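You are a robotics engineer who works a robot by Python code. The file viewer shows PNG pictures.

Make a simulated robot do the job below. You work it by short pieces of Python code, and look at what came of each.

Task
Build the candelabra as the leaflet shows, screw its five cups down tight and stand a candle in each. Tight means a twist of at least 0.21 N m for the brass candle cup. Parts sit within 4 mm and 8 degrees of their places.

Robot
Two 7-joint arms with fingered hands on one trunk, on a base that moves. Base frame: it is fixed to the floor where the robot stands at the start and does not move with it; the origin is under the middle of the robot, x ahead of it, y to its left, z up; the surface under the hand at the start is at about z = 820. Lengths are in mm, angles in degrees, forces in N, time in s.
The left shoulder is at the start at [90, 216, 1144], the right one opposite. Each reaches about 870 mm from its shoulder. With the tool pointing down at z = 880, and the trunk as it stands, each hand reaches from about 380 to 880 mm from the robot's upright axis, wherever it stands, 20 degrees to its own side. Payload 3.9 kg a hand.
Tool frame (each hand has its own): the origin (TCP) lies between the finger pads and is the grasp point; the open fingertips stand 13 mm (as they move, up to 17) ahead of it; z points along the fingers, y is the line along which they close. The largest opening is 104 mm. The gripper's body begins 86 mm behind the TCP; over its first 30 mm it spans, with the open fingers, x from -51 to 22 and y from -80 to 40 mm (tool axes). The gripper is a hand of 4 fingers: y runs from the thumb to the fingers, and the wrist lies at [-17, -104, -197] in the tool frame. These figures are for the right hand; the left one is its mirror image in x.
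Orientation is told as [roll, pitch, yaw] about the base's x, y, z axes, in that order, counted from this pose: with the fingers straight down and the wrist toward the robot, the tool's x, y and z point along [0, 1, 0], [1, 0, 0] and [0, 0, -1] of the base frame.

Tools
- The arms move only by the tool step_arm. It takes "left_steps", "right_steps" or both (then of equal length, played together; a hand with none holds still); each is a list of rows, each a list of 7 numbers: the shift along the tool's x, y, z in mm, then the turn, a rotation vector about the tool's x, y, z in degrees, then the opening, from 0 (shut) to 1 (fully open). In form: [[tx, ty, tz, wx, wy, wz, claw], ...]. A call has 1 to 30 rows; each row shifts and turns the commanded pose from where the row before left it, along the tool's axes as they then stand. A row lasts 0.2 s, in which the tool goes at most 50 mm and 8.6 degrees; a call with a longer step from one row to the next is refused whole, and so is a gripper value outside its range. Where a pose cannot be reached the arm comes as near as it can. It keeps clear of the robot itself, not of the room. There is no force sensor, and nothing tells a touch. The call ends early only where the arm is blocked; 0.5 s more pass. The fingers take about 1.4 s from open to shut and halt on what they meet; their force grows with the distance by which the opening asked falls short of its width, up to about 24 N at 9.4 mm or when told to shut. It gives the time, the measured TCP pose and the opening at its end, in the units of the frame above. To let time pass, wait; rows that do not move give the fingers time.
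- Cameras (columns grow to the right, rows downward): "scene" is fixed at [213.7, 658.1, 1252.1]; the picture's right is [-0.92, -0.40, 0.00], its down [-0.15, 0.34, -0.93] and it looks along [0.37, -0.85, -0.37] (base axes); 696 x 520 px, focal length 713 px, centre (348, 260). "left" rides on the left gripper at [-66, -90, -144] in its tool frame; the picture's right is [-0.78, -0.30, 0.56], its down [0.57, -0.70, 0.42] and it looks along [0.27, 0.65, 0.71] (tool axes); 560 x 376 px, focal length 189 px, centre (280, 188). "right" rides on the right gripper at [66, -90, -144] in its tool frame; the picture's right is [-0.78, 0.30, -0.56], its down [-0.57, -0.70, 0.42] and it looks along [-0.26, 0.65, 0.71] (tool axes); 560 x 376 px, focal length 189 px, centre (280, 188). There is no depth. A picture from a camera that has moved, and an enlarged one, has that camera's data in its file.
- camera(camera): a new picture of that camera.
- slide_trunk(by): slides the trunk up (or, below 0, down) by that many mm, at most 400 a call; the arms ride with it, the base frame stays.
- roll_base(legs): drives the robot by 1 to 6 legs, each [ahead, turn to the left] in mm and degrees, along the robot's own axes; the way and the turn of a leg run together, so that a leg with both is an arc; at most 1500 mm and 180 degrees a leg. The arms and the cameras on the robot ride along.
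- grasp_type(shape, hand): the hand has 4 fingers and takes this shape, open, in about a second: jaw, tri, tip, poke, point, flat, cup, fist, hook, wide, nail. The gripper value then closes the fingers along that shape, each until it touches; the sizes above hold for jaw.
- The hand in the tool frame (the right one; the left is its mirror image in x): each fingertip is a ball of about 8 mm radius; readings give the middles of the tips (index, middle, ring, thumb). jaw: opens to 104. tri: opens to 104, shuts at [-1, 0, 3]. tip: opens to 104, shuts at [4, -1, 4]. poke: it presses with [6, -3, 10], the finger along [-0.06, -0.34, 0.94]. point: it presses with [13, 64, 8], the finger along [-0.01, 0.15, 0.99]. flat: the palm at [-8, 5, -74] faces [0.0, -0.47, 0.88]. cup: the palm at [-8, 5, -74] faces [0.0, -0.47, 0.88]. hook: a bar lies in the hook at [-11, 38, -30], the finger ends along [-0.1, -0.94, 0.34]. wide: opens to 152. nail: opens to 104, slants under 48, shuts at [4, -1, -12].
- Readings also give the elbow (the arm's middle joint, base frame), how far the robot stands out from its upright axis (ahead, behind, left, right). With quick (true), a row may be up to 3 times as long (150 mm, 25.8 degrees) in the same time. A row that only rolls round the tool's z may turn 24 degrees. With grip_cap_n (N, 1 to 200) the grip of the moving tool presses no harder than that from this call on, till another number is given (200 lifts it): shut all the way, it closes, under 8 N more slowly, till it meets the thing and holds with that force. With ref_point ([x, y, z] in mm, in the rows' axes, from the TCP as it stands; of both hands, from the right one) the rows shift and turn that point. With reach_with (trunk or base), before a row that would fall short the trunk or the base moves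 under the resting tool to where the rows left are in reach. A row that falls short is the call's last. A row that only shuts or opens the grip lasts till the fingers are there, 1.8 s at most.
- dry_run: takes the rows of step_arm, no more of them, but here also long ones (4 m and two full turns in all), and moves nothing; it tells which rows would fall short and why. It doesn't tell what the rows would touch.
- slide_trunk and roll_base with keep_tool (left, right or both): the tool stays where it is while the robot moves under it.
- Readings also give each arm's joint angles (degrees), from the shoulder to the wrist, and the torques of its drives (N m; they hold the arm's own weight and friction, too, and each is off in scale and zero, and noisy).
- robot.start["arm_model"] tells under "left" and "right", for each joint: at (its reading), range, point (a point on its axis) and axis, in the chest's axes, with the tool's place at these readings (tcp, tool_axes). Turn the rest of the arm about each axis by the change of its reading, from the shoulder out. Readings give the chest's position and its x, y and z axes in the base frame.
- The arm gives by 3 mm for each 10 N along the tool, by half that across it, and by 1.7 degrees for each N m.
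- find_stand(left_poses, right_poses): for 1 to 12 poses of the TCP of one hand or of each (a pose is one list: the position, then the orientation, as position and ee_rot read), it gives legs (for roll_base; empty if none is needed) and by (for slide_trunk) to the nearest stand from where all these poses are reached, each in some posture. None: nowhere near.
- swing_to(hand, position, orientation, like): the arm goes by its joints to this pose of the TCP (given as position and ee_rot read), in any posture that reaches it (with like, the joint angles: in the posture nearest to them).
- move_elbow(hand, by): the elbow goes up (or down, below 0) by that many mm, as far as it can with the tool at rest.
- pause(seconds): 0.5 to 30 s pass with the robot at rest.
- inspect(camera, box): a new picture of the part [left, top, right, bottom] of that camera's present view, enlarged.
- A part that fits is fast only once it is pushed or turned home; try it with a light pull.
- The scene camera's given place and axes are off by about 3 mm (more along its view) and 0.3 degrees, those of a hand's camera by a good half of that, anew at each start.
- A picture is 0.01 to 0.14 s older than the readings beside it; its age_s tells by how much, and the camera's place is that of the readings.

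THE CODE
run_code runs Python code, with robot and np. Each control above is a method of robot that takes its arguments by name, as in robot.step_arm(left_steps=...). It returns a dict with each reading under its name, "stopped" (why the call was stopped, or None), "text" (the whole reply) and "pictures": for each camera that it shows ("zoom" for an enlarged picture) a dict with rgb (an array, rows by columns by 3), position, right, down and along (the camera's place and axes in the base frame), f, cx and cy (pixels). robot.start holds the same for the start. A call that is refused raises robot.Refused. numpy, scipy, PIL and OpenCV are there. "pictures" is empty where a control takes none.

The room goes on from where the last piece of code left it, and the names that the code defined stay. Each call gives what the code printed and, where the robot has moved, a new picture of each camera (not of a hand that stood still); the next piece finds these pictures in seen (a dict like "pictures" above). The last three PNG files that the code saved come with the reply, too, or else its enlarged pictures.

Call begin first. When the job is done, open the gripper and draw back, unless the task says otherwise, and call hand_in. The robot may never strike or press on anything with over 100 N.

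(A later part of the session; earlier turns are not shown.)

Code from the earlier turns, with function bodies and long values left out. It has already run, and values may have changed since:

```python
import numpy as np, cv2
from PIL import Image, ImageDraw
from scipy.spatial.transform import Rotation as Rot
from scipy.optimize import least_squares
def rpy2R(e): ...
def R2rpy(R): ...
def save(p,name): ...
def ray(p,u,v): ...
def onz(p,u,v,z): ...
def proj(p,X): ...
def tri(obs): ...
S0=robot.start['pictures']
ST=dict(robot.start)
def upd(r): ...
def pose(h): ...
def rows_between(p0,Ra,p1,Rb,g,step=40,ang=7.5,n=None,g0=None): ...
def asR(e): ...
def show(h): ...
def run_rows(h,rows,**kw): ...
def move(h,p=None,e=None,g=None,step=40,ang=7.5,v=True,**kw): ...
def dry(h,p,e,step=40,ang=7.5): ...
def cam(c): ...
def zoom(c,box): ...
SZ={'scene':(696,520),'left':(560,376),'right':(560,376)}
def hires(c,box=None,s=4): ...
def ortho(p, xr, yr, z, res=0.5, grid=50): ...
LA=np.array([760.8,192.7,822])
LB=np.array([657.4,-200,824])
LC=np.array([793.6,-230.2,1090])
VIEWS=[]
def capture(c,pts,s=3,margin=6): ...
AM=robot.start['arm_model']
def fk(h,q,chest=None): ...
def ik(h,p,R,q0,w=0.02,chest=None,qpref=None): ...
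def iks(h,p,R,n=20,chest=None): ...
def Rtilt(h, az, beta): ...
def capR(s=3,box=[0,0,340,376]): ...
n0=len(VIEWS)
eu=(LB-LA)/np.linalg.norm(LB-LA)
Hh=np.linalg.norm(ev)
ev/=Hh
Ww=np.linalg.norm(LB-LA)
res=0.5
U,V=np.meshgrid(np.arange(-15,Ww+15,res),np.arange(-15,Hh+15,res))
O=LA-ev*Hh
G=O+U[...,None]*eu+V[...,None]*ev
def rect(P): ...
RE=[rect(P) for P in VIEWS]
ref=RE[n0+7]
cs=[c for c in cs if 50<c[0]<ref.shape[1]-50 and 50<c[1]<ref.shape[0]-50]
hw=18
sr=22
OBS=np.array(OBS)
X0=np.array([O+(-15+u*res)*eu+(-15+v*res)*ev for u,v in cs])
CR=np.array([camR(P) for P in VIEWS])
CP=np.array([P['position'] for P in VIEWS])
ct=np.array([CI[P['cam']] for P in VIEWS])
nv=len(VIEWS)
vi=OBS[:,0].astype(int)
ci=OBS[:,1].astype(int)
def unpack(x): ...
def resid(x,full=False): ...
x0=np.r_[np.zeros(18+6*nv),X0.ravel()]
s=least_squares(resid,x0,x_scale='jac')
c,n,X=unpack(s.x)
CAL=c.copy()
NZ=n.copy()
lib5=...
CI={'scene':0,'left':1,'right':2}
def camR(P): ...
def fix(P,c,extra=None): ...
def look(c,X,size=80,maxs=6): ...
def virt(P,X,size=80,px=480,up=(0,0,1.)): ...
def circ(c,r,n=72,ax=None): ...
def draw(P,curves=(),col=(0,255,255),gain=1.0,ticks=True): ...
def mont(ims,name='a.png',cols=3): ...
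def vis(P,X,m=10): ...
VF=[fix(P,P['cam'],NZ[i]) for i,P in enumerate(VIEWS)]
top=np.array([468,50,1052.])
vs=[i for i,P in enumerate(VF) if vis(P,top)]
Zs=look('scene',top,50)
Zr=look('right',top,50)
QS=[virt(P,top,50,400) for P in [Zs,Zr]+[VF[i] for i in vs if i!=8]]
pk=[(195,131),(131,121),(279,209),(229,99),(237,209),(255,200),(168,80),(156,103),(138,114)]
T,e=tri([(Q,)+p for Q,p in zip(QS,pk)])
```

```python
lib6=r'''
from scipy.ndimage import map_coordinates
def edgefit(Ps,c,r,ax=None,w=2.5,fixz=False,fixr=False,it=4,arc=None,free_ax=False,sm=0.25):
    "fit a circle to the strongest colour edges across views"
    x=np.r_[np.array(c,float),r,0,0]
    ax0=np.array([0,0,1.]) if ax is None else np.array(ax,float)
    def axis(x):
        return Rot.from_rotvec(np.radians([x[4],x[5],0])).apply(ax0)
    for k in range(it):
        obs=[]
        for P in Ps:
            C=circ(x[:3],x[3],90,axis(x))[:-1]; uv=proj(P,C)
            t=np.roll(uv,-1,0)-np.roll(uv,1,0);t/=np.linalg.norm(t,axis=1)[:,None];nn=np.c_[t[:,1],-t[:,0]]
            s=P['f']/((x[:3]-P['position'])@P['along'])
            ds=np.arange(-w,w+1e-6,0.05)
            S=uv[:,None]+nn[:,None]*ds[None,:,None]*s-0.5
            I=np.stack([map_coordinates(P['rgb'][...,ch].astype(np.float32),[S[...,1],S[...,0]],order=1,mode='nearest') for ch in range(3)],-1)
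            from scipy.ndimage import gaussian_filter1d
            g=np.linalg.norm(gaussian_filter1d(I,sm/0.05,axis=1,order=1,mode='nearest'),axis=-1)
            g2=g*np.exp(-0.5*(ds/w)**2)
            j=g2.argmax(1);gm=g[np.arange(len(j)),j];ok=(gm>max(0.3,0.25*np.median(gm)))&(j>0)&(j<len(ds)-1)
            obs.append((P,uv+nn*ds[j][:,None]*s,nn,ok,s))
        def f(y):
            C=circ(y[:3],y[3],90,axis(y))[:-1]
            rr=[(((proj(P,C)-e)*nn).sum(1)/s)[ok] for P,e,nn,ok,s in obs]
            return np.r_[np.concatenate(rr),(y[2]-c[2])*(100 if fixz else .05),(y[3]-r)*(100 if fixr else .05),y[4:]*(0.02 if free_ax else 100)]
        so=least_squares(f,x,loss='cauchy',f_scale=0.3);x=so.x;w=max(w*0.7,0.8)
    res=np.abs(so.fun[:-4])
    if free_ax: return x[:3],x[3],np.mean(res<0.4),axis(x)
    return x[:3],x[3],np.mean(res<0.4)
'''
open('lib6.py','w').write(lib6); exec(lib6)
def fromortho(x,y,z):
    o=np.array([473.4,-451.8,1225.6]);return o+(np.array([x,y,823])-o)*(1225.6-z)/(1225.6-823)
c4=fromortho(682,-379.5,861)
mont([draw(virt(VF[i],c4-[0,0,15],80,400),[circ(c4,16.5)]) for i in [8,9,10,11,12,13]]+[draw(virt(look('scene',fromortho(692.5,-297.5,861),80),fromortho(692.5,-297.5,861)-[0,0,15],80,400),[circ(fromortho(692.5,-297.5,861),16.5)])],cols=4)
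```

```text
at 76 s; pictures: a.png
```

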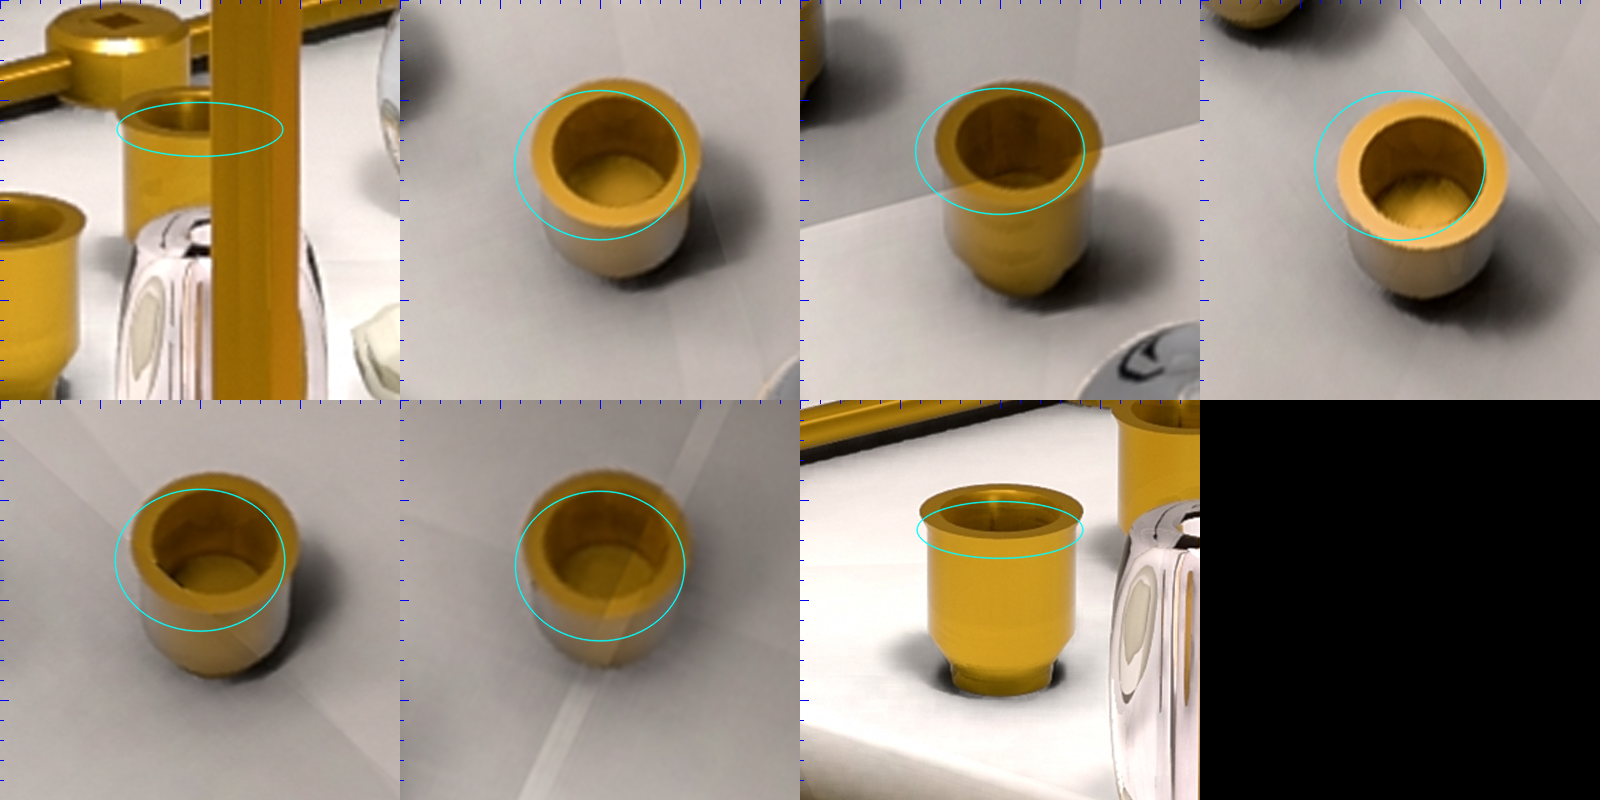

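```python
RV=[VF[i] for i in [8,9,10,11,12,13,14,15,16]]
def good(X,m=30,views=None):
    out=[]
    for P in (views or RV):
        if not vis(P,X,m): continue
        if P['cam']=='right':
            u,v=proj(P,X); u=(u-P['cx'])/P['f']*189+280; v=(v-P['cy'])/P['f']*189+188
            if (u>265 and v>135 and v<330) or (u>225 and 255<v<325): continue
        out.append(P)
    return out
CUPS={};ims=[]
for n_,(x,y) in {'c1':(846.5,-310.5),'c2':(769.5,-268.5),'c3':(692.5,-297.5),'c4':(682,-379.5),'c5':(434.5,-504)}.items():
    c0=fromortho(x,y,863)+[3,-3,0]; Ps=[P for P in good(c0) if P['cam']=='right']
    c_,r_,q_=edgefit(Ps,c0,16.5,w=2.5,it=6); CUPS[n_]=c_; print(n_,c_,r_,q_,len(Ps))
    ims+= [draw(virt(P,c_-[0,0,10],70,250),[circ(c_,r_)]) for P in [VF[8],Ps[0],Ps[1]]]
DISH={}
for n_,(x,y) in {'d1':(583.5,-346.5),'d2':(542.5,-456.5),'d3':(575,-575.5),'d4':(483.5,-278),'d5':(423.5,-576)}.items():
    c0=fromortho(x,y,828)+[3,-3,0]; Ps=[P for P in good(c0) if P['cam']=='right']
    c_,r_,q_=edgefit(Ps,c0,4,w=2.5,it=6); DISH[n_]=c_; print(n_,c_,r_,q_,len(Ps))
    ims+= [draw(virt(P,c_,70,250),[circ(c_,r_)]) for P in [VF[8],Ps[0],Ps[1]]]
mont(ims,cols=6)
```

```text
c1 [ 812.19 -327.68  863.44] 16.328530097323245 0.96529284164859 6
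c2 [ 742.62 -290.08  863.23] 16.38320246895123 0.9591397849462365 6
c3 [ 673.44 -316.    863.4 ] 16.32216124711446 0.9411764705882353 6
c4 [ 664.47 -389.42  863.26] 16.32400257589103 0.8744186046511628 5
c5 [ 442.58 -500.14  863.8 ] 16.459818670984447 0.8518518518518519 3
d1 [ 585.37 -351.28  827.92] 3.7708695654644204 0.851782363977486 6
d2 [ 545.75 -458.83  828.3 ] 3.6067611567339437 0.7872340425531915 4
d3 [ 576.66 -575.2   831.24] 3.758111073812886 0.8961038961038961 3
d4 [ 487.41 -284.52  828.  ] 3.387487258380342 1.0 1
Traceback (most recent call last):
  File "code21", line 21, in <module>
    ims+= [draw(virt(P,c_,70,250),[circ(c_,r_)]) for P in [VF[8],Ps[0],Ps[1]]]
                                                                       ~~^^^
IndexError: list index out of range
at 76 s; pictures: none, as the robot has not moved
```

```python
ims=[]
for n_,c_,sz in [('d1',DISH['d1'],80),('d2',DISH['d2'],80),('blue',np.array([622,-461,850.]),90),('green',np.array([462,-369,850.]),90),('pink',np.array([602,-262,860.]),100)]:
    ims+=[draw(virt(look('scene',c_,sz),c_,sz,400),[c_])]+[draw(virt(VF[i],c_,sz,400),[c_]) for i in [9,10,13]]
mont(ims[:8],'a.png',4);mont(ims[8:],'b.png',4)
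QB=[[virt(P,c_,sz,400) for P in [look('scene',c_,sz),VF[9],VF[10],VF[13]]] for c_,sz in [([622,-461,850.],90),([462,-369,850.],90),([602,-262,860.],100)]]
```

```text
at 76 s; pictures: a.png, b.png
```

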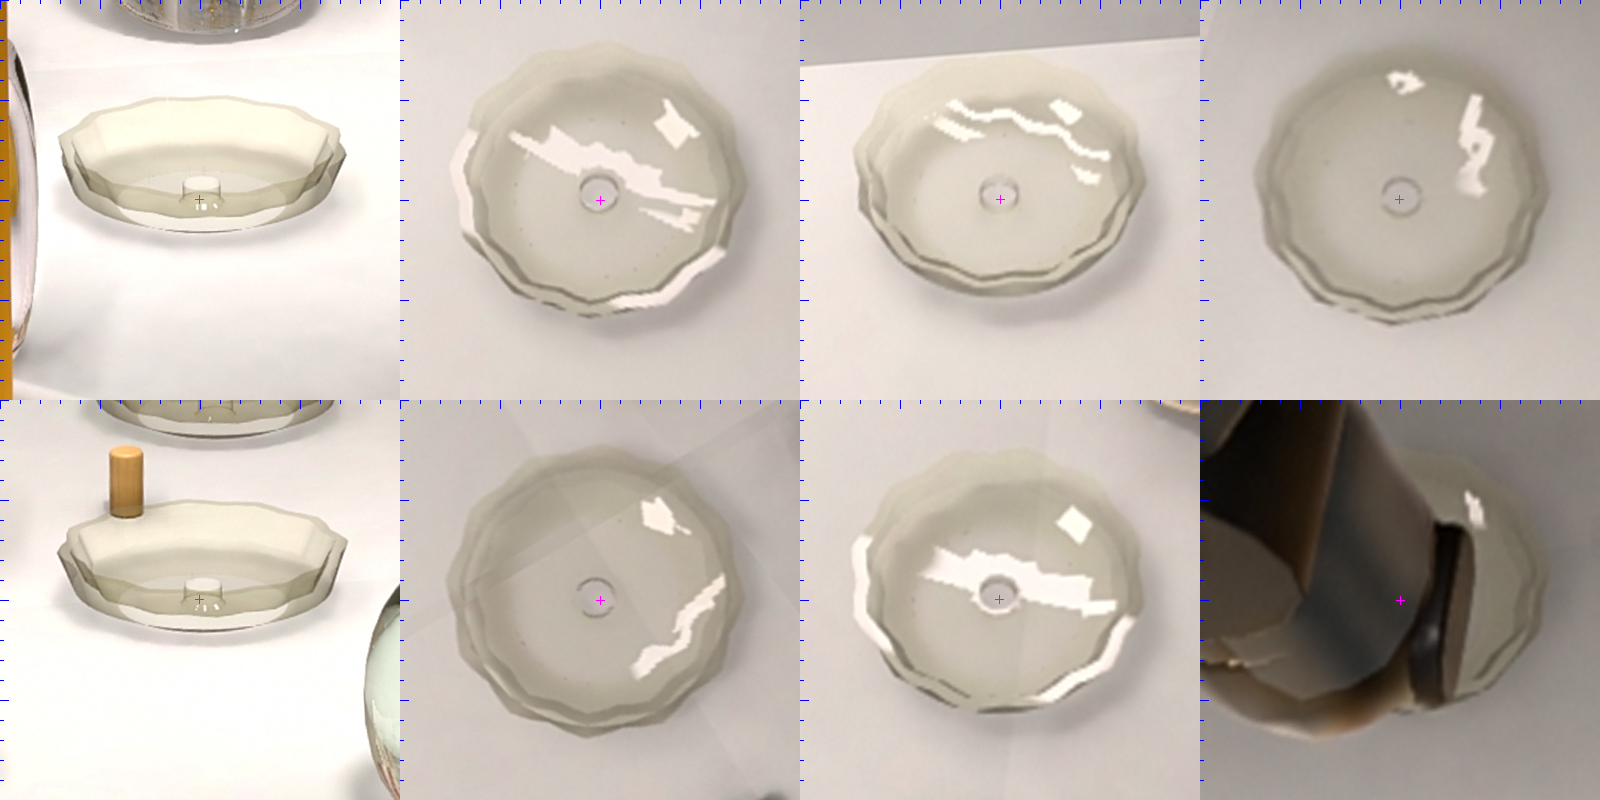

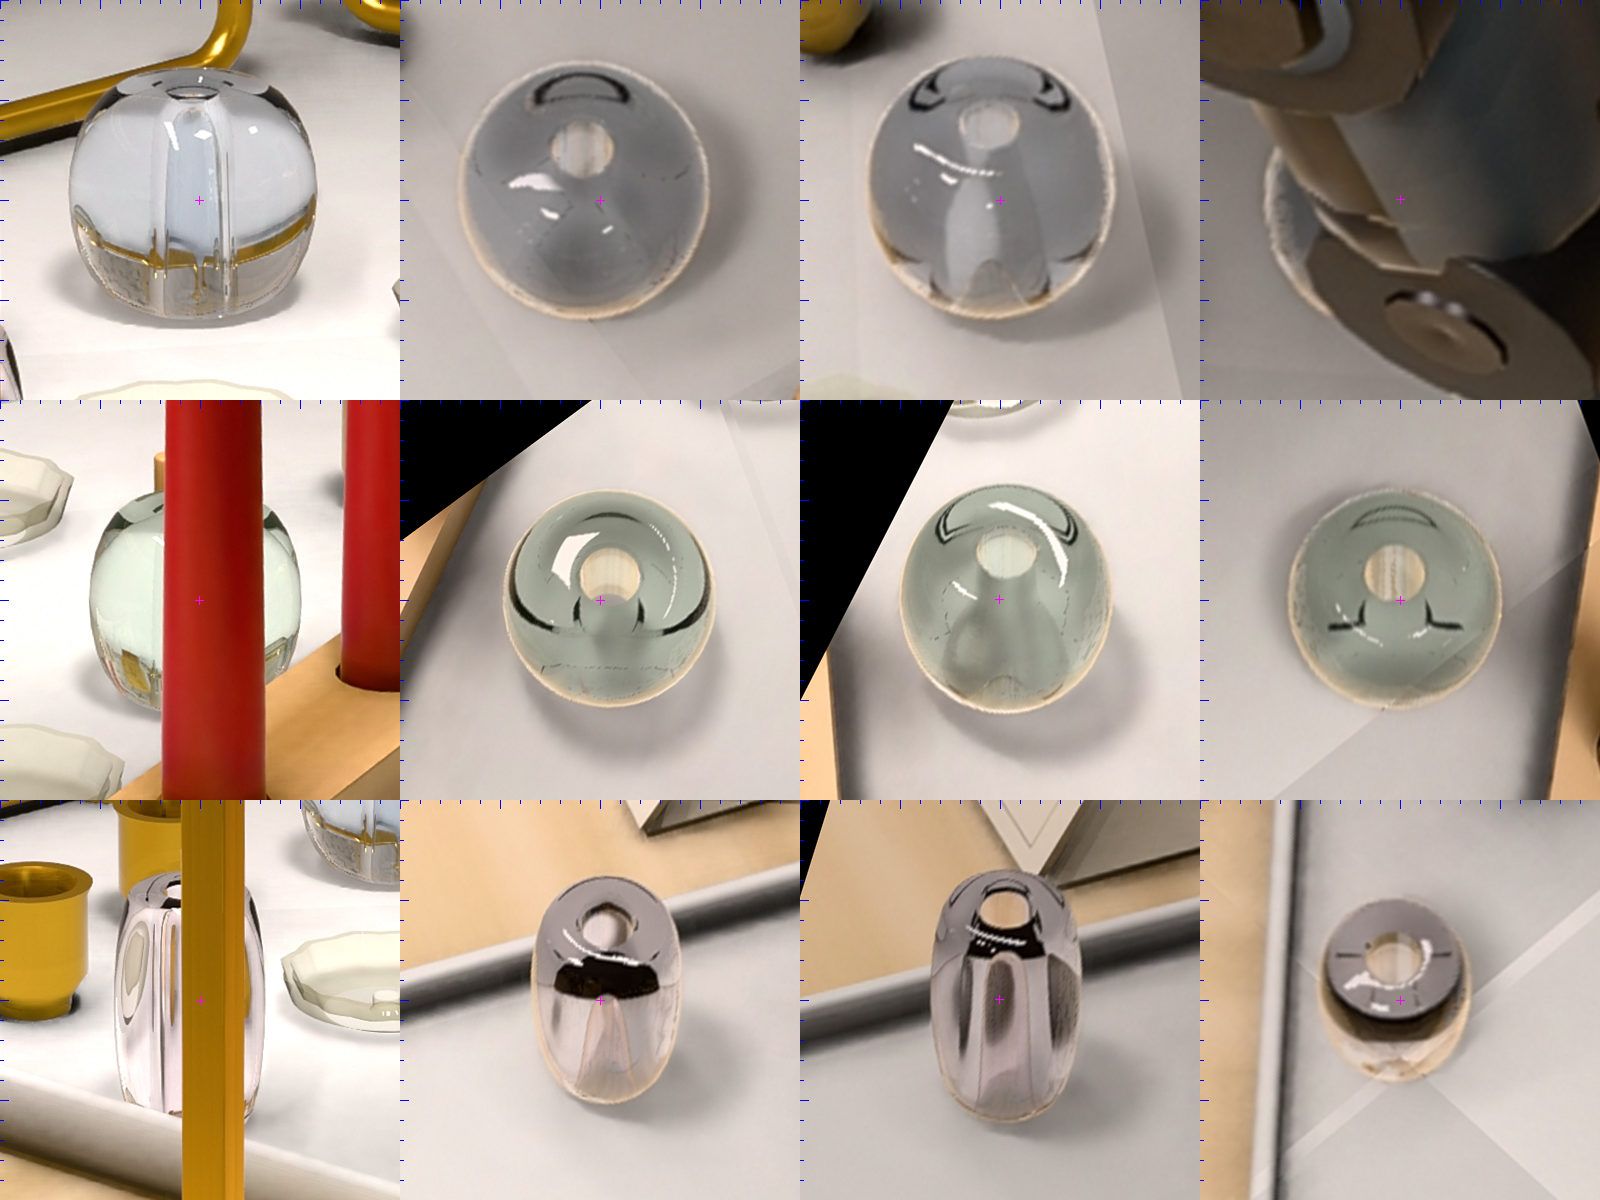

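```python
BEAD={}
BEAD['blue'],e=tri([(QB[0][0],193,194.5),(QB[0][1],186.5,190.5),(QB[0][2],190.5,188.5)]);print(BEAD['blue'],e)
print(' top',tri([(QB[0][0],193,93),(QB[0][1],183,149),(QB[0][2],188,126)]))
BEAD['green'],e=tri([(QB[1][1],209.5,199),(QB[1][2],206.5,199),(QB[1][3],195,199)]);print(BEAD['green'],e)
print(' top',tri([(QB[1][1],210,174),(QB[1][2],206,156),(QB[1][3],195,172)]))
BEAD['pink'],e=tri([(QB[2][1],207.5,190),(QB[2][2],207,196.5),(QB[2][3],195.5,190.5)]);print(BEAD['pink'],e)
print(' top',tri([(QB[2][1],207,126),(QB[2][2],207,108),(QB[2][3],195,158)]))
ortho(VF[10],(330,860),(-720,-220),843,0.5).save('a.png')
hubL=fromortho(738.5,-492.5,843)+[3,-3,0]
mont([draw(virt(look('scene',hubL,70),hubL,70,400),[hubL])]+[draw(virt(VF[i],hubL,70,400),[hubL]) for i in [9,10,11]],'b.png',4)
```

```text
[ 622.97 -458.21  852.11] [0.29 0.6  0.32]
 top (array([ 622.77, -457.75,  876.1 ]), array([0.28, 0.72, 0.49]))
[ 463.55 -369.02  850.23] [0.75 0.35 0.5 ]
 top (array([ 463.37, -369.01,  870.19]), array([1.39, 0.88, 0.64]))
[ 604.78 -261.19  859.81] [0.76 0.58 0.25]
 top (array([ 604.36, -261.29,  889.31]), array([0.14, 0.15, 0.25]))
at 76 s; pictures: a.png, b.png
```

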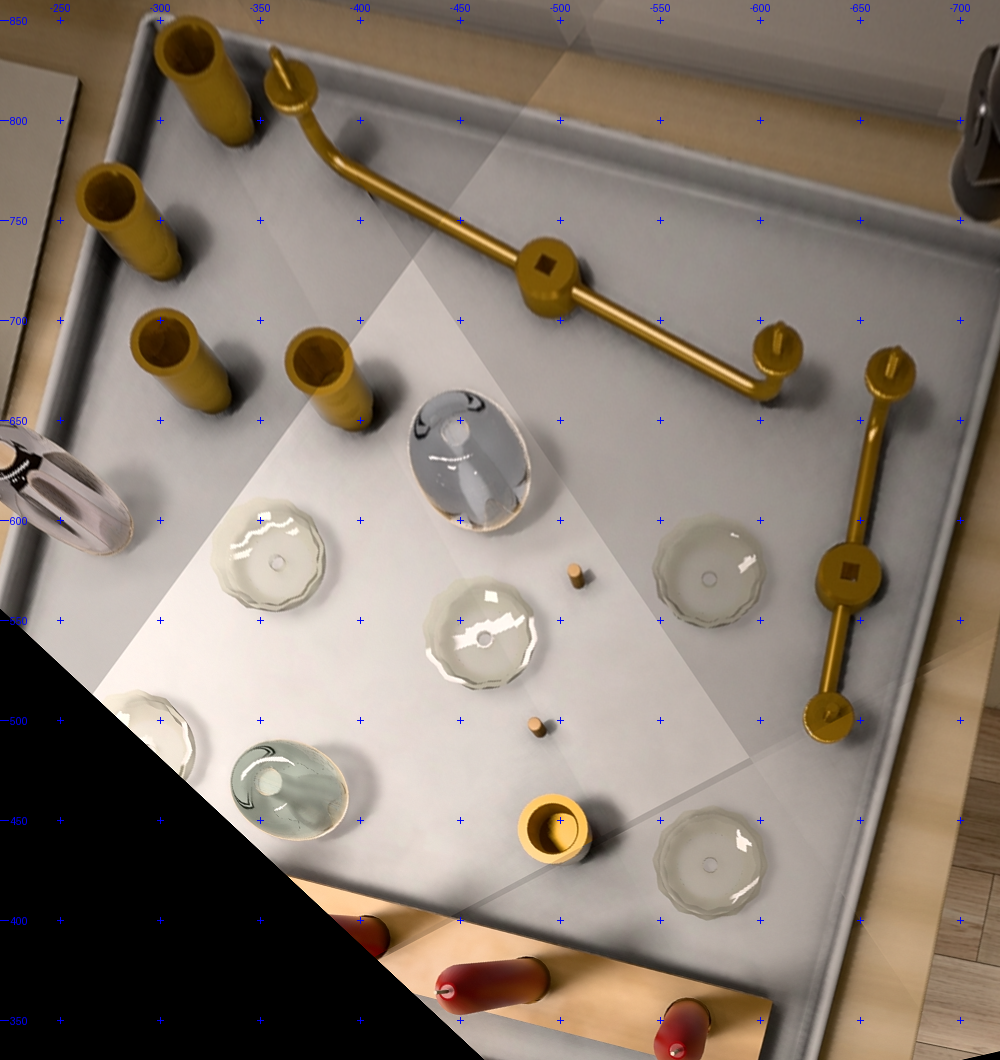

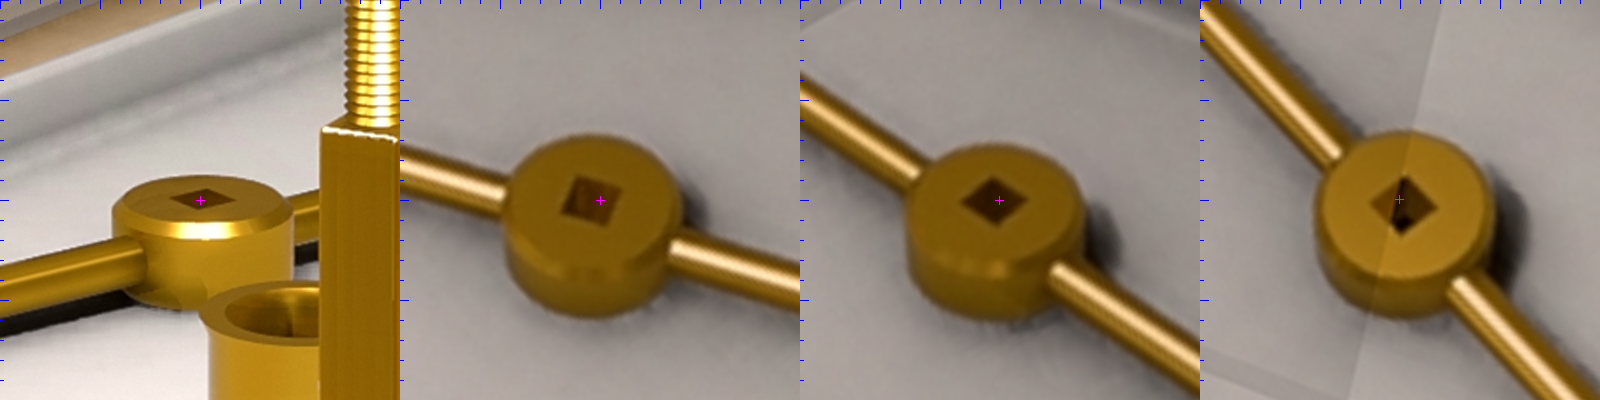

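```python
def fromo(P,x,y,z0,z):
    o=P['position'];return o+(np.array([x,y,z0])-o)*(o[2]-z)/(o[2]-z0)
P10=VF[10]
ims=[];PT_={}
for n_,(u,v,z,r_) in {'hubL':(546,264,843,14),'hubS':(849,572,843,14),'L1':(290,84,866,12),'L2':(778,346,866,12),'S1':(891,372,866,12),'S2':(828,715,866,12)}.items():
    c0=fromo(P10,860-u*.5,-220-v*.5,843,z) if False else fromo(P10,860-v*.5,-220-u*.5,843,z)
    Ps=good(c0); c_,rr,q_=edgefit(Ps,c0,r_,w=2.5,it=6); PT_[n_]=c_; print(n_,c0,c_,rr,q_,len(Ps))
    ims+=[draw(virt(P,c_,50,250),[circ(c_,rr)]) for P in [look('scene',c_,50),P10,Ps[-1]]]
mont(ims,'a.png',6)
ims=[]
CA0=[np.array([435-19.5*i,-272-72*i,970.]) for i in range(5)]
Zc=look('scene',CA0[2]-[0,0,50],220)
save(Zc,'b.png')
ims=[draw(virt(P,CA0[2]-[0,0,50],400,700)) for P in [fix(S0['right'],'right'),VF[15]]]
mont(ims,'c.png',2)
```

```text
hubL [ 728. -493.  843.] [ 727.71 -493.31  842.89] 14.694182488318356 0.8717105263157895 4
hubS [ 574.  -644.5  843. ] [ 574.34 -645.31  843.66] 14.265938450740336 0.9210526315789473 3
L1 [ 792.75 -377.23  866.  ] [ 789.71 -378.7   868.79] 12.127449289586387 0.9351081530782029 7
L2 [ 669.36 -607.05  866.  ] [ 666.12 -607.63  869.42] 11.596580304026705 0.9518413597733711 4
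S1 [ 657.12 -660.26  866.  ] [ 654.81 -659.6   869.74] 11.741020836585925 0.9367816091954023 4
S2 [ 495.59 -630.59  866.  ] [ 494.49 -631.57  866.32] 11.602540386866258 0.8271604938271605 5
at 76 s; pictures: a.png, b.png, c.png
```

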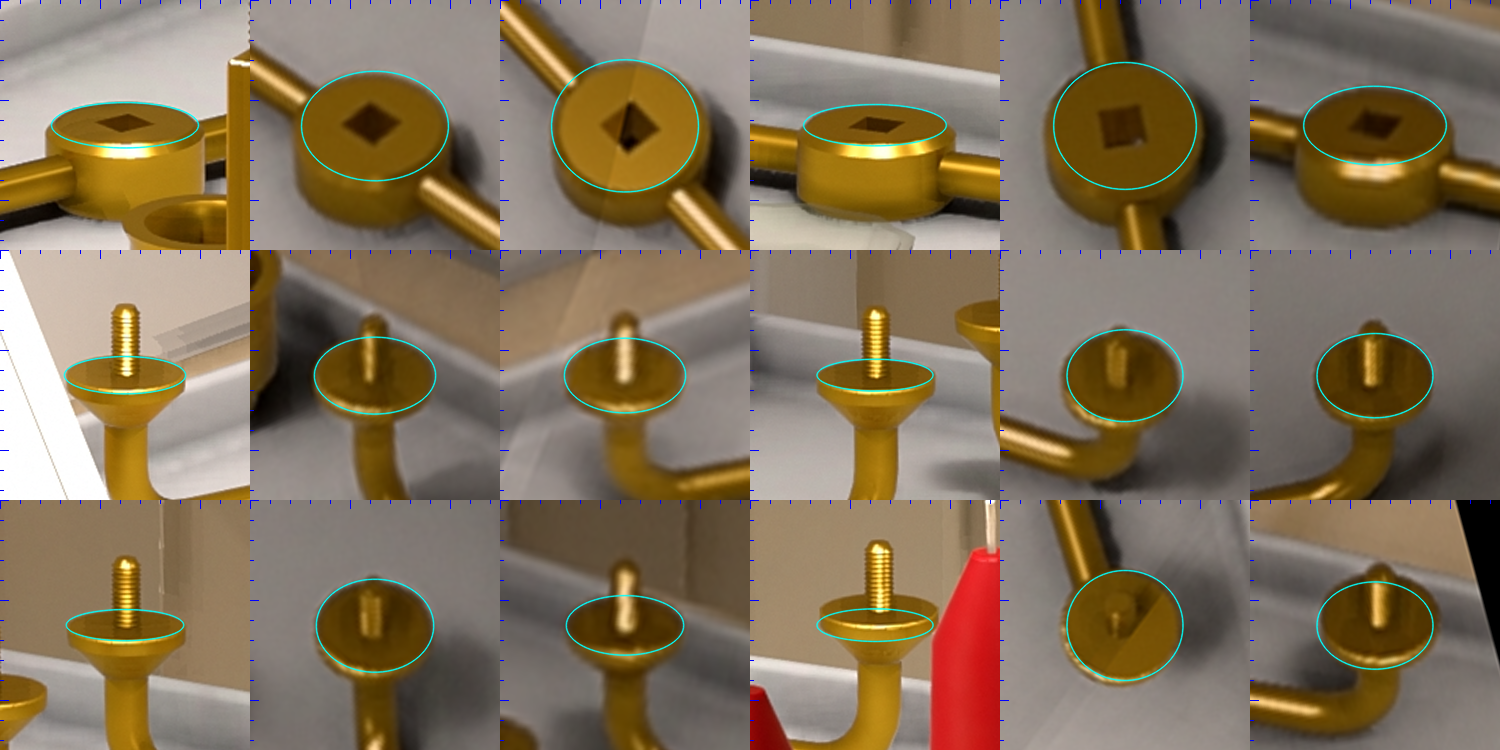

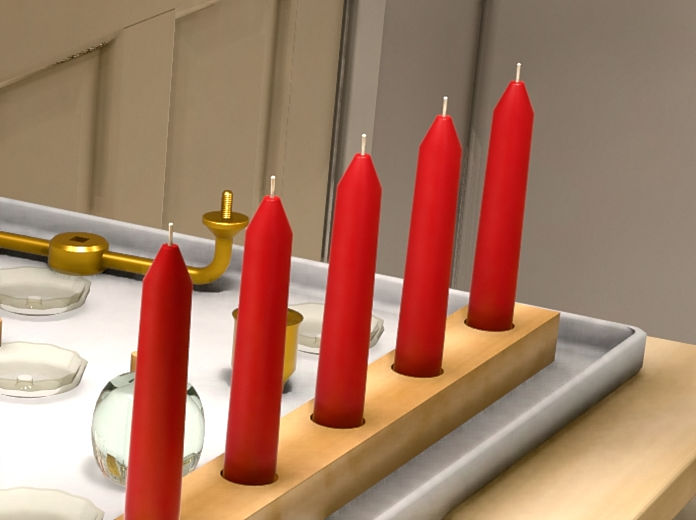

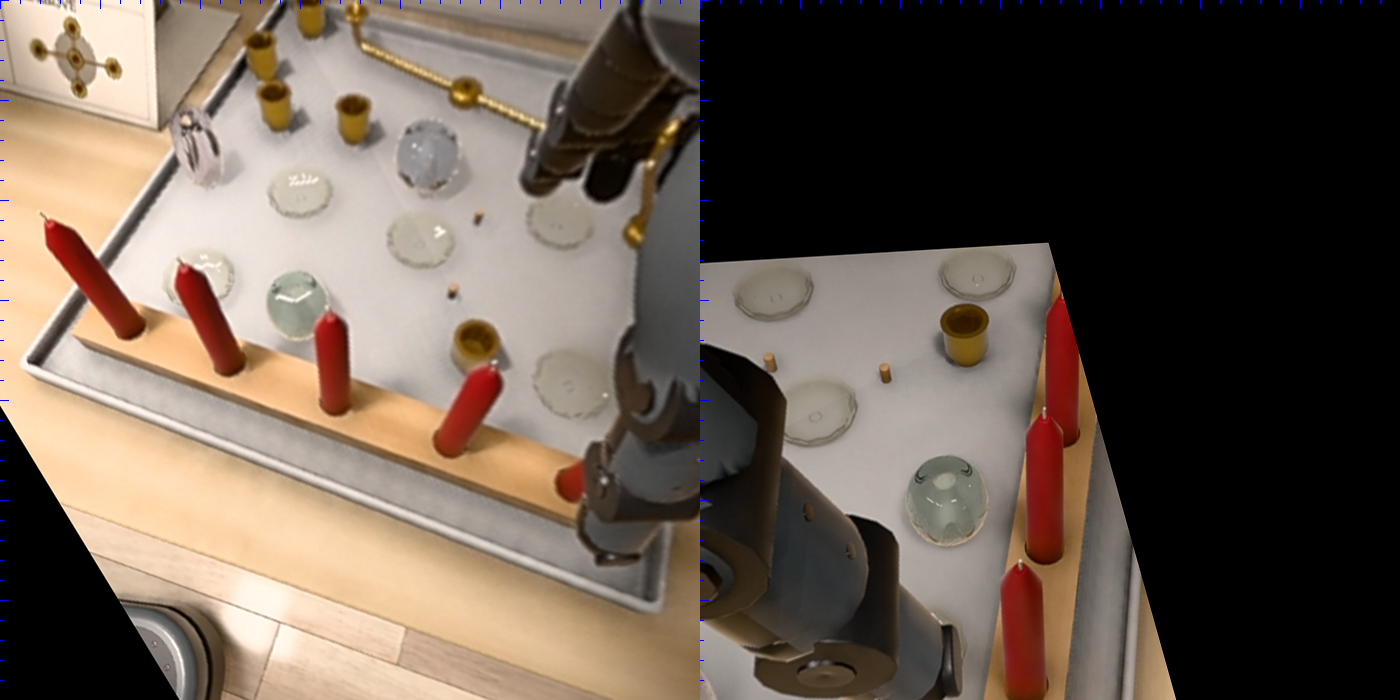

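```python
Qa=virt(fix(S0['right'],'right'),CA0[2]-[0,0,50],400,700);Qb=virt(VF[15],CA0[2]-[0,0,50],400,700)
CAND=[]
for obs in [[(Zc,171,246),(Qa,50,222)],[(Zc,273,198),(Qa,183,265),(Qb,320,566)],[(Zc,364,155),(Qa,331,315),(Qb,344,417)],[(Zc,445,117),(Qa,492,368)]]:
    X,e=tri(obs);print(X,e);CAND.append(X)
CAND.append(2*CAND[3]-CAND[2]);print(CAND[-1],proj(Zc,CAND[-1]))
STEM=np.array([464.6,59.5,1063.5])
Zb=look('scene',[464.6,59.5,850],150)
print('collar',edgefit([Zb,VF[1],VF[7],VF[15],VF[17]],[464.6,59.5,852],23,w=4,it=6))
print('marble',edgefit([VF[1],VF[7],VF[15],VF[17]],[464.6,59.5,845],70,w=5,it=6))
Image.fromarray(draw(virt(Zb,[464.6,59.5,850],160,800),[[[464.6,59.5,z]] for z in range(820,881,10)]+[circ([464.6,59.5,820],70)])).save('a.png')
def scan(h,p,beta,azs,q0,chest=None):
    rg=np.array(AM[h]['range']);mid=rg.mean(1)
    for az in azs:
        best=None
        for qq in q0:
            q,e=ik(h,np.array(p,float),Rtilt(h,az,beta),qq,w=0.03,chest=chest,qpref=mid)
            m=np.min(np.minimum(q-rg[:,0],rg[:,1]-q))
            if best is None or (e<2,m)>(best[1]<2,best[2]): best=(q,e,m)
        print('  az',az,np.round(best[0]),'err %.1f margin %.0f'%best[1:],np.round(fk(h,best[0],chest)[2][3]))
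q0=[[-14,121,14,90,118,-51,4],[-9,90,36,83,93,-81,-9]]
for n_,p in [('stem top',[465,60,1110]),('stem low',[465,60,880]),('hubS',[574,-645,836]),('hubL',[728,-493,836]),('green',[463,-369,850])]:
    print(n_);scan('right',p,60,[-10,20,50,87,120,150,177],q0)
```

```text
[ 430.47 -251.66  968.83] [0.33 0.33]
[ 420.19 -299.59  952.72] [28.06 20.81 34.51]
[ 398.32 -386.85  950.94] [25.66 18.75 34.88]
[ 369.79 -484.59  969.92] [0.27 0.27]
[ 341.26 -582.33  988.89] [547.    34.43]
collar (array([464.46,  59.29, 857.91]), np.float64(23.945200387577728), np.float64(0.8481927710843373))
marble (array([464.45,  59.26, 845.96]), np.float64(71.48833364064262), np.float64(0.9709677419354839))
stem top
  az -10 [-48. 144.  89. 132. 103. -80. 169.] err 158.0 margin 3 [ 202. -386. 1318.]
  az 20 [-52. 144.  89. 140.  83. -75. 169.] err 104.9 margin 3 [ 210. -389. 1309.]
  az 50 [  93.   42.  -61.  132.   63. -112.  151.] err 0.1 margin 3 [ 364. -300. 1198.]
  az 87 [  56.   20.  -31.  132.   37. -112.   89.] err 0.1 margin 3 [ 341. -260.  993.]
  az 120 [ 63.  46. -32. 126.  78. -78.  65.] err 0.0 margin 18 [ 333. -366. 1075.]
  az 150 [ 65.  36. -27. 109.  97. -86.  29.] err 0.0 margin 29 [ 352. -325. 1066.]
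  az 177 [  70.   22.  -22.   90.  105. -104.    5.] err 0.0 margin 11 [ 371. -255. 1068.]
stem low
  az -10 [-63. 144.  71. 138.  86. -59. 169.] err 199.6 margin 3 [ 231. -401. 1273.]
  az 20 [-63. 144.  63. 141.  61. -51. 169.] err 155.4 margin 3 [ 232. -403. 1269.]
  az 50 [  1. -12. -52. 114. -44. -92.  86.] err 0.1 margin 11 [  94. -138.  845.]
  az 87 [ 11.   8. -44. 127.  -2. -85.  64.] err 0.0 margin 17 [ 147. -241.  841.]
  az 120 [ 32.  38. -45. 126.  48. -64.  52.] err 0.0 margin 18 [ 246. -370.  936.]
  az 150 [ 41.  35. -41. 111.  81. -70.  13.] err 0.0 margin 33 [ 287. -347.  960.]
  az 177 [ 47.  21. -35.  93.  90. -92. -14.] err 0.0 margin 23 [ 315. -277.  958.]
hubS
  az -10 [ 29.  14.  40.  77. -31. -69.  76.] err 0.0 margin 37 [ 243. -295.  895.]
  az 20 [ 21.  23.  38.  82.   5. -67.  45.] err 0.0 margin 46 [ 204. -345.  892.]
  az 50 [ 15.  44.  29.  72.  49. -65.  18.] err 0.0 margin 50 [ 167. -429.  939.]
  az 87 [ 45.  62.   0.  20.  87. -75. -36.] err 13.1 margin 18 [ 252. -452. 1071.]
  az 120 [ 50.  62.  -9.  20.  90. -85. -58.] err 61.6 margin 18 [ 263. -447. 1082.]
  az 150 [ 56.  61. -25.  20.  91. -94. -81.] err 93.9 margin 18 [ 282. -433. 1094.]
  az 177 [  62.   59.  -44.   21.   91. -100. -105.] err 106.6 margin 15 [ 303. -413. 1100.]
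hubL
  az -10 [ 43.  18.   9.  52. -29. -74. 108.] err 0.1 margin 41 [ 305. -285.  948.]
  az 20 [ 37.  17.  20.  65. -14. -62.  68.] err 0.0 margin 40 [ 279. -292.  923.]
  az 50 [ 34.  32.  12.  63.  29. -59.  36.] err 0.0 margin 55 [ 264. -361.  946.]
  az 87 [ 59.  48. -19.  21.  88. -60. -21.] err 13.8 margin 19 [ 321. -384. 1072.]
  az 120 [ 61.  48. -20.  21.  90. -71. -46.] err 65.5 margin 19 [ 324. -383. 1080.]
  az 150 [ 65.  48. -28.  21.  91. -80. -67.] err 105.8 margin 19 [ 333. -372. 1092.]
  az 177 [ 70.  45. -42.  21.  91. -88. -90.] err 130.0 margin 19 [ 345. -354. 1101.]
green
  az -10 [   1.   58.  -27.  133.    5. -112.  149.] err 0.5 margin 3 [ 100. -461.  958.]
  az 20 [-46. 115.   6. 139.  17. -61. 169.] err 0.5 margin 3 [ 108. -491. 1221.]
  az 50 [ 31. 119. -79. 133. -11. -24. 163.] err 0.2 margin 9 [  70. -489. 1240.]
  az 87 [-20.  48.  20. 124.  73. -64.  21.] err 0.0 margin 20 [   8. -444.  944.]
  az 120 [ -2.  51.  17. 105.  94. -86. -13.] err 0.0 margin 29 [  88. -454.  947.]
  az 150 [  15.   52.    6.   89.  100. -106.  -35.] err 0.0 margin 9 [ 166. -449.  963.]
  az 177 [  32.   61.  -19.   78.  111. -112.  -56.] err 0.1 margin 3 [ 218. -456. 1021.]
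at 76 s; pictures: a.png
```

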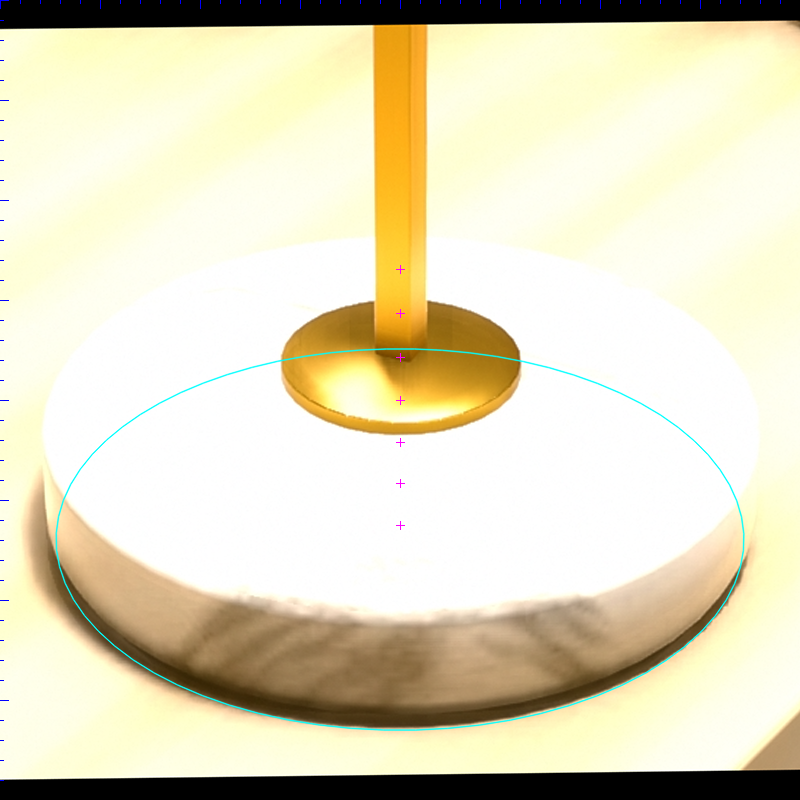

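```python
CAND=[CAND[0]+(CAND[3]-CAND[0])/3*i for i in range(5)]
for dz in [150,280]:
  ch=np.array([0,-0.6,1121+dz]);print('DZ',dz)
  for n_,p,azs in [('stem top',[465,60,1110],[87,110,140,177]),('stem low',[465,60,880],[87,110,140,177]),('hubS',[574,-645,836],[-10]),('hubL',[728,-493,836],[62]),('green',[463,-369,850],[120,140]),('blue',[623,-458,852],[60,90])]:
    print(n_);scan('right',p,60,azs,q0,ch)
```

```text
DZ 150
stem top
  az 87 [ 22.   5. -40. 131.   3. -99.  67.] err 0.0 margin 13 [ 204. -221. 1011.]
  az 110 [ 38.  37. -41. 132.  44. -77.  67.] err 0.0 margin 12 [ 271. -357. 1100.]
  az 140 [ 47.  41. -39. 120.  79. -69.  32.] err 0.0 margin 24 [ 300. -366. 1147.]
  az 177 [ 54.  23. -31.  95.  96. -95.  -6.] err 0.0 margin 20 [ 336. -278. 1142.]
stem low
  az 87 [ -5.   5. -44. 110.  -9. -58.  58.] err 0.0 margin 28 [  66. -230.  981.]
  az 110 [ 11.  24. -47. 112.  23. -54.  46.] err 0.0 margin 32 [ 151. -319. 1008.]
  az 140 [ 28.  31. -49. 103.  65. -55.  11.] err 0.0 margin 41 [ 232. -338. 1055.]
  az 177 [ 37.  11. -36.  76.  76. -88. -32.] err 0.0 margin 27 [ 275. -239. 1058.]
hubS
  az -10 [ 22.  16.  32.  56. -32. -50.  96.] err 0.1 margin 39 [ 211. -310. 1030.]
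hubL
  az 62 [ 48.  39. -27.  21.  86. -31.  -1.] err 8.9 margin 19 [ 306. -361. 1151.]
green
  az 120 [ -1.  43.   6.  89.  86. -77. -29.] err 0.0 margin 38 [  93. -422. 1060.]
  az 140 [ 11.  41.   4.  77.  85. -93. -46.] err 0.0 margin 22 [ 151. -411. 1063.]
blue
  az 60 [  9.  35.   3.  79.  44. -45.  30.] err 0.0 margin 58 [ 145. -389. 1044.]
  az 90 [ 27.  34.  17.  52.  64. -68. -22.] err 0.0 margin 47 [ 231. -378. 1080.]
DZ 280
stem top
  az 87 [  5.   8. -45. 123.  -5. -76.  62.] err 0.0 margin 21 [ 116. -244. 1115.]
  az 110 [ 20.  30. -46. 124.  29. -65.  55.] err 0.0 margin 20 [ 195. -340. 1164.]
  az 140 [ 35.  37. -46. 114.  69. -61.  22.] err 0.0 margin 30 [ 260. -360. 1221.]
  az 177 [ 44.  19. -36.  89.  86. -90. -19.] err 0.0 margin 25 [ 301. -269. 1219.]
stem low
  az 87 [-11.  -6. -34.  87. -12. -36.  45.] err 0.1 margin 17 [  41. -174. 1116.]
  az 110 [  7.  15. -46.  89.  24. -37.  32.] err 0.0 margin 38 [ 126. -276. 1120.]
  az 140 [ 21.  16. -44.  79.  63. -51. -12.] err 0.0 margin 39 [ 201. -275. 1145.]
  az 177 [ 41.  -9. -14.  37.  53. -83. -60.] err 0.1 margin 14 [ 272. -147. 1198.]
hubS
  az -10 [  39.   38. -115.   17.   53.  -24.  165.] err 2.6 margin 7 [ 248. -363. 1212.]
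hubL
  az 62 [ 42.  34. -50.  21.  90.  -9.  14.] err 62.8 margin 19 [ 288. -339. 1236.]
green
  az 120 [  9.  28.  10.  61.  74. -76. -51.] err 0.1 margin 39 [ 149. -362. 1157.]
  az 140 [ 27.  27.  15.  36.  62. -89. -73.] err 0.1 margin 26 [ 234. -346. 1191.]
blue
  az 60 [ 21.  26.   8.  46.  53. -33.   2.] err 0.1 margin 44 [ 205. -344. 1171.]
  az 90 [ 36.  35.  -5.  21.  89. -46. -44.] err 25.6 margin 19 [ 270. -366. 1236.]
at 76 s; pictures: none, as the robot has not moved
```

```python
upd(robot.slide_trunk(by=130,keep_tool='left')); show('left');show('right');print(ST['chest position'],ST['chest axes'])
print(dry('right',[560,-60,1120],Rtilt('right',110,60)))
r=move('right',[560,-60,1130],Rtilt('right',110,60),g=0.7)
def tool2base(h,X):
    p,R=pose(h);return np.array(X,float)@R.T+p
Ps_=fix(cam('scene'),'scene')
```

```text
left [523.  469.  863.1] [-70.1   0.1  60.3] w 103.7 q [ -13.9    8.7   33.9   92.9 -101.5   30.5 -170.5] elb [ 20.7 280.1 906.8] t 77.8
right [ 518.7  -50.1 1251.9] [ 19.8 -10.3  10. ] w 103.4 q [-46.9 134.5  80.1 121.5  96.9 -47.6  70.6] elb [ 173.2 -422.5 1365.4] t 77.8
[0.3, 0.3, 1188.2] [[1.0, 0.0, -0.0001], [0.0, 1.0, 0.0], [0.0001, 0.0, 1.0]]
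every row is in reach
right fingertips at the last pose, as now bent (base frame): [[611.0, -30.0, 1125.0], [619.0, -48.0, 1113.0], [572.0, -113.0, 1154.0], [504.0, -82.0, 1121.0]]
right [ 560.   -60.5 1130.5] [29.9  0.1 20.1] w 72.8 q [-57.6 142.3  70.8 108.4 125.8 -32.7  36.7] elb [ 217.3 -402.7 1348.2] t 79.2
at 79 s; pictures: scene, right
```

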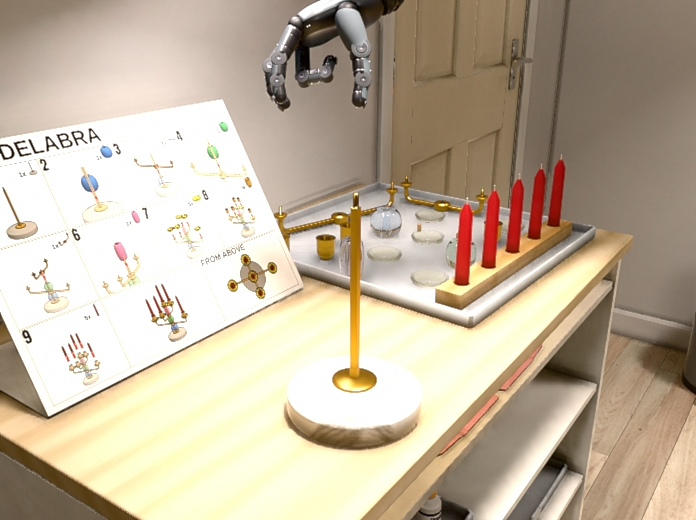

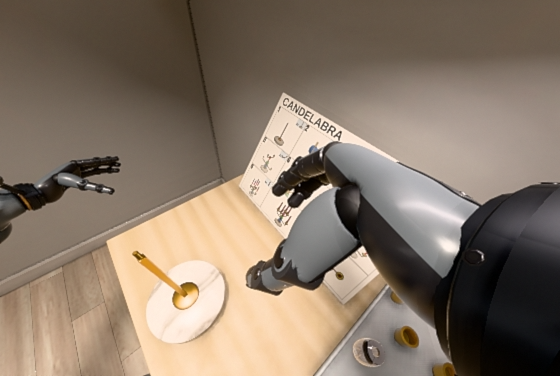

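```python
upd(robot.slide_trunk(by=60)); 
r=move('right',[560,-100,1010],Rtilt('right',110,60),g=0.55)
show('left')
p,R=pose('right')
Z=look('scene',tool2base('right',[0,-40,-90]),330)
ax=[tool2base('right',[[0,0,0],[30,0,0]]),tool2base('right',[[0,0,0],[0,30,0]]),tool2base('right',[[0,0,0],[0,0,-200]])]
pts=[tool2base('right',t) for t in ST['right_fingertips']]+[tool2base('right',[66,-90,-144]),tool2base('right',[-17,-104,-197])]
Image.fromarray(draw(Z,ax+pts+[np.array([p,p+[0,0,200]])])).save('a.png')
Z=look('right',tool2base('left',[0,-40,-90]),380)
Image.fromarray(draw(Z,[tool2base('left',[-66,-90,-144]),tool2base('left',[17,-104,-197]),tool2base('left',[0,0,0])])).save('b.png')
Z=look('scene',p,110)
Image.fromarray(draw(Z,ax+pts)).save('c.png')
```

```text
right [ 559.4  -95.1 1042. ] [29.8  0.1 20.1] w 57.8 q [-66.5 146.7  57.8 109.9 126.6 -13.5  25.7] elb [ 244.1 -395.7 1381.2] t 82.0
left [521.9 469.4 923.4] [-70.1   0.1  60.3] w 103.7 q [ -13.9    8.8   34.    93.1 -101.8   30.6 -170.2] elb [ 20.2 285.3 967.1] t 82.0
at 82 s; pictures: scene, right, left, a.png, b.png, c.png
```

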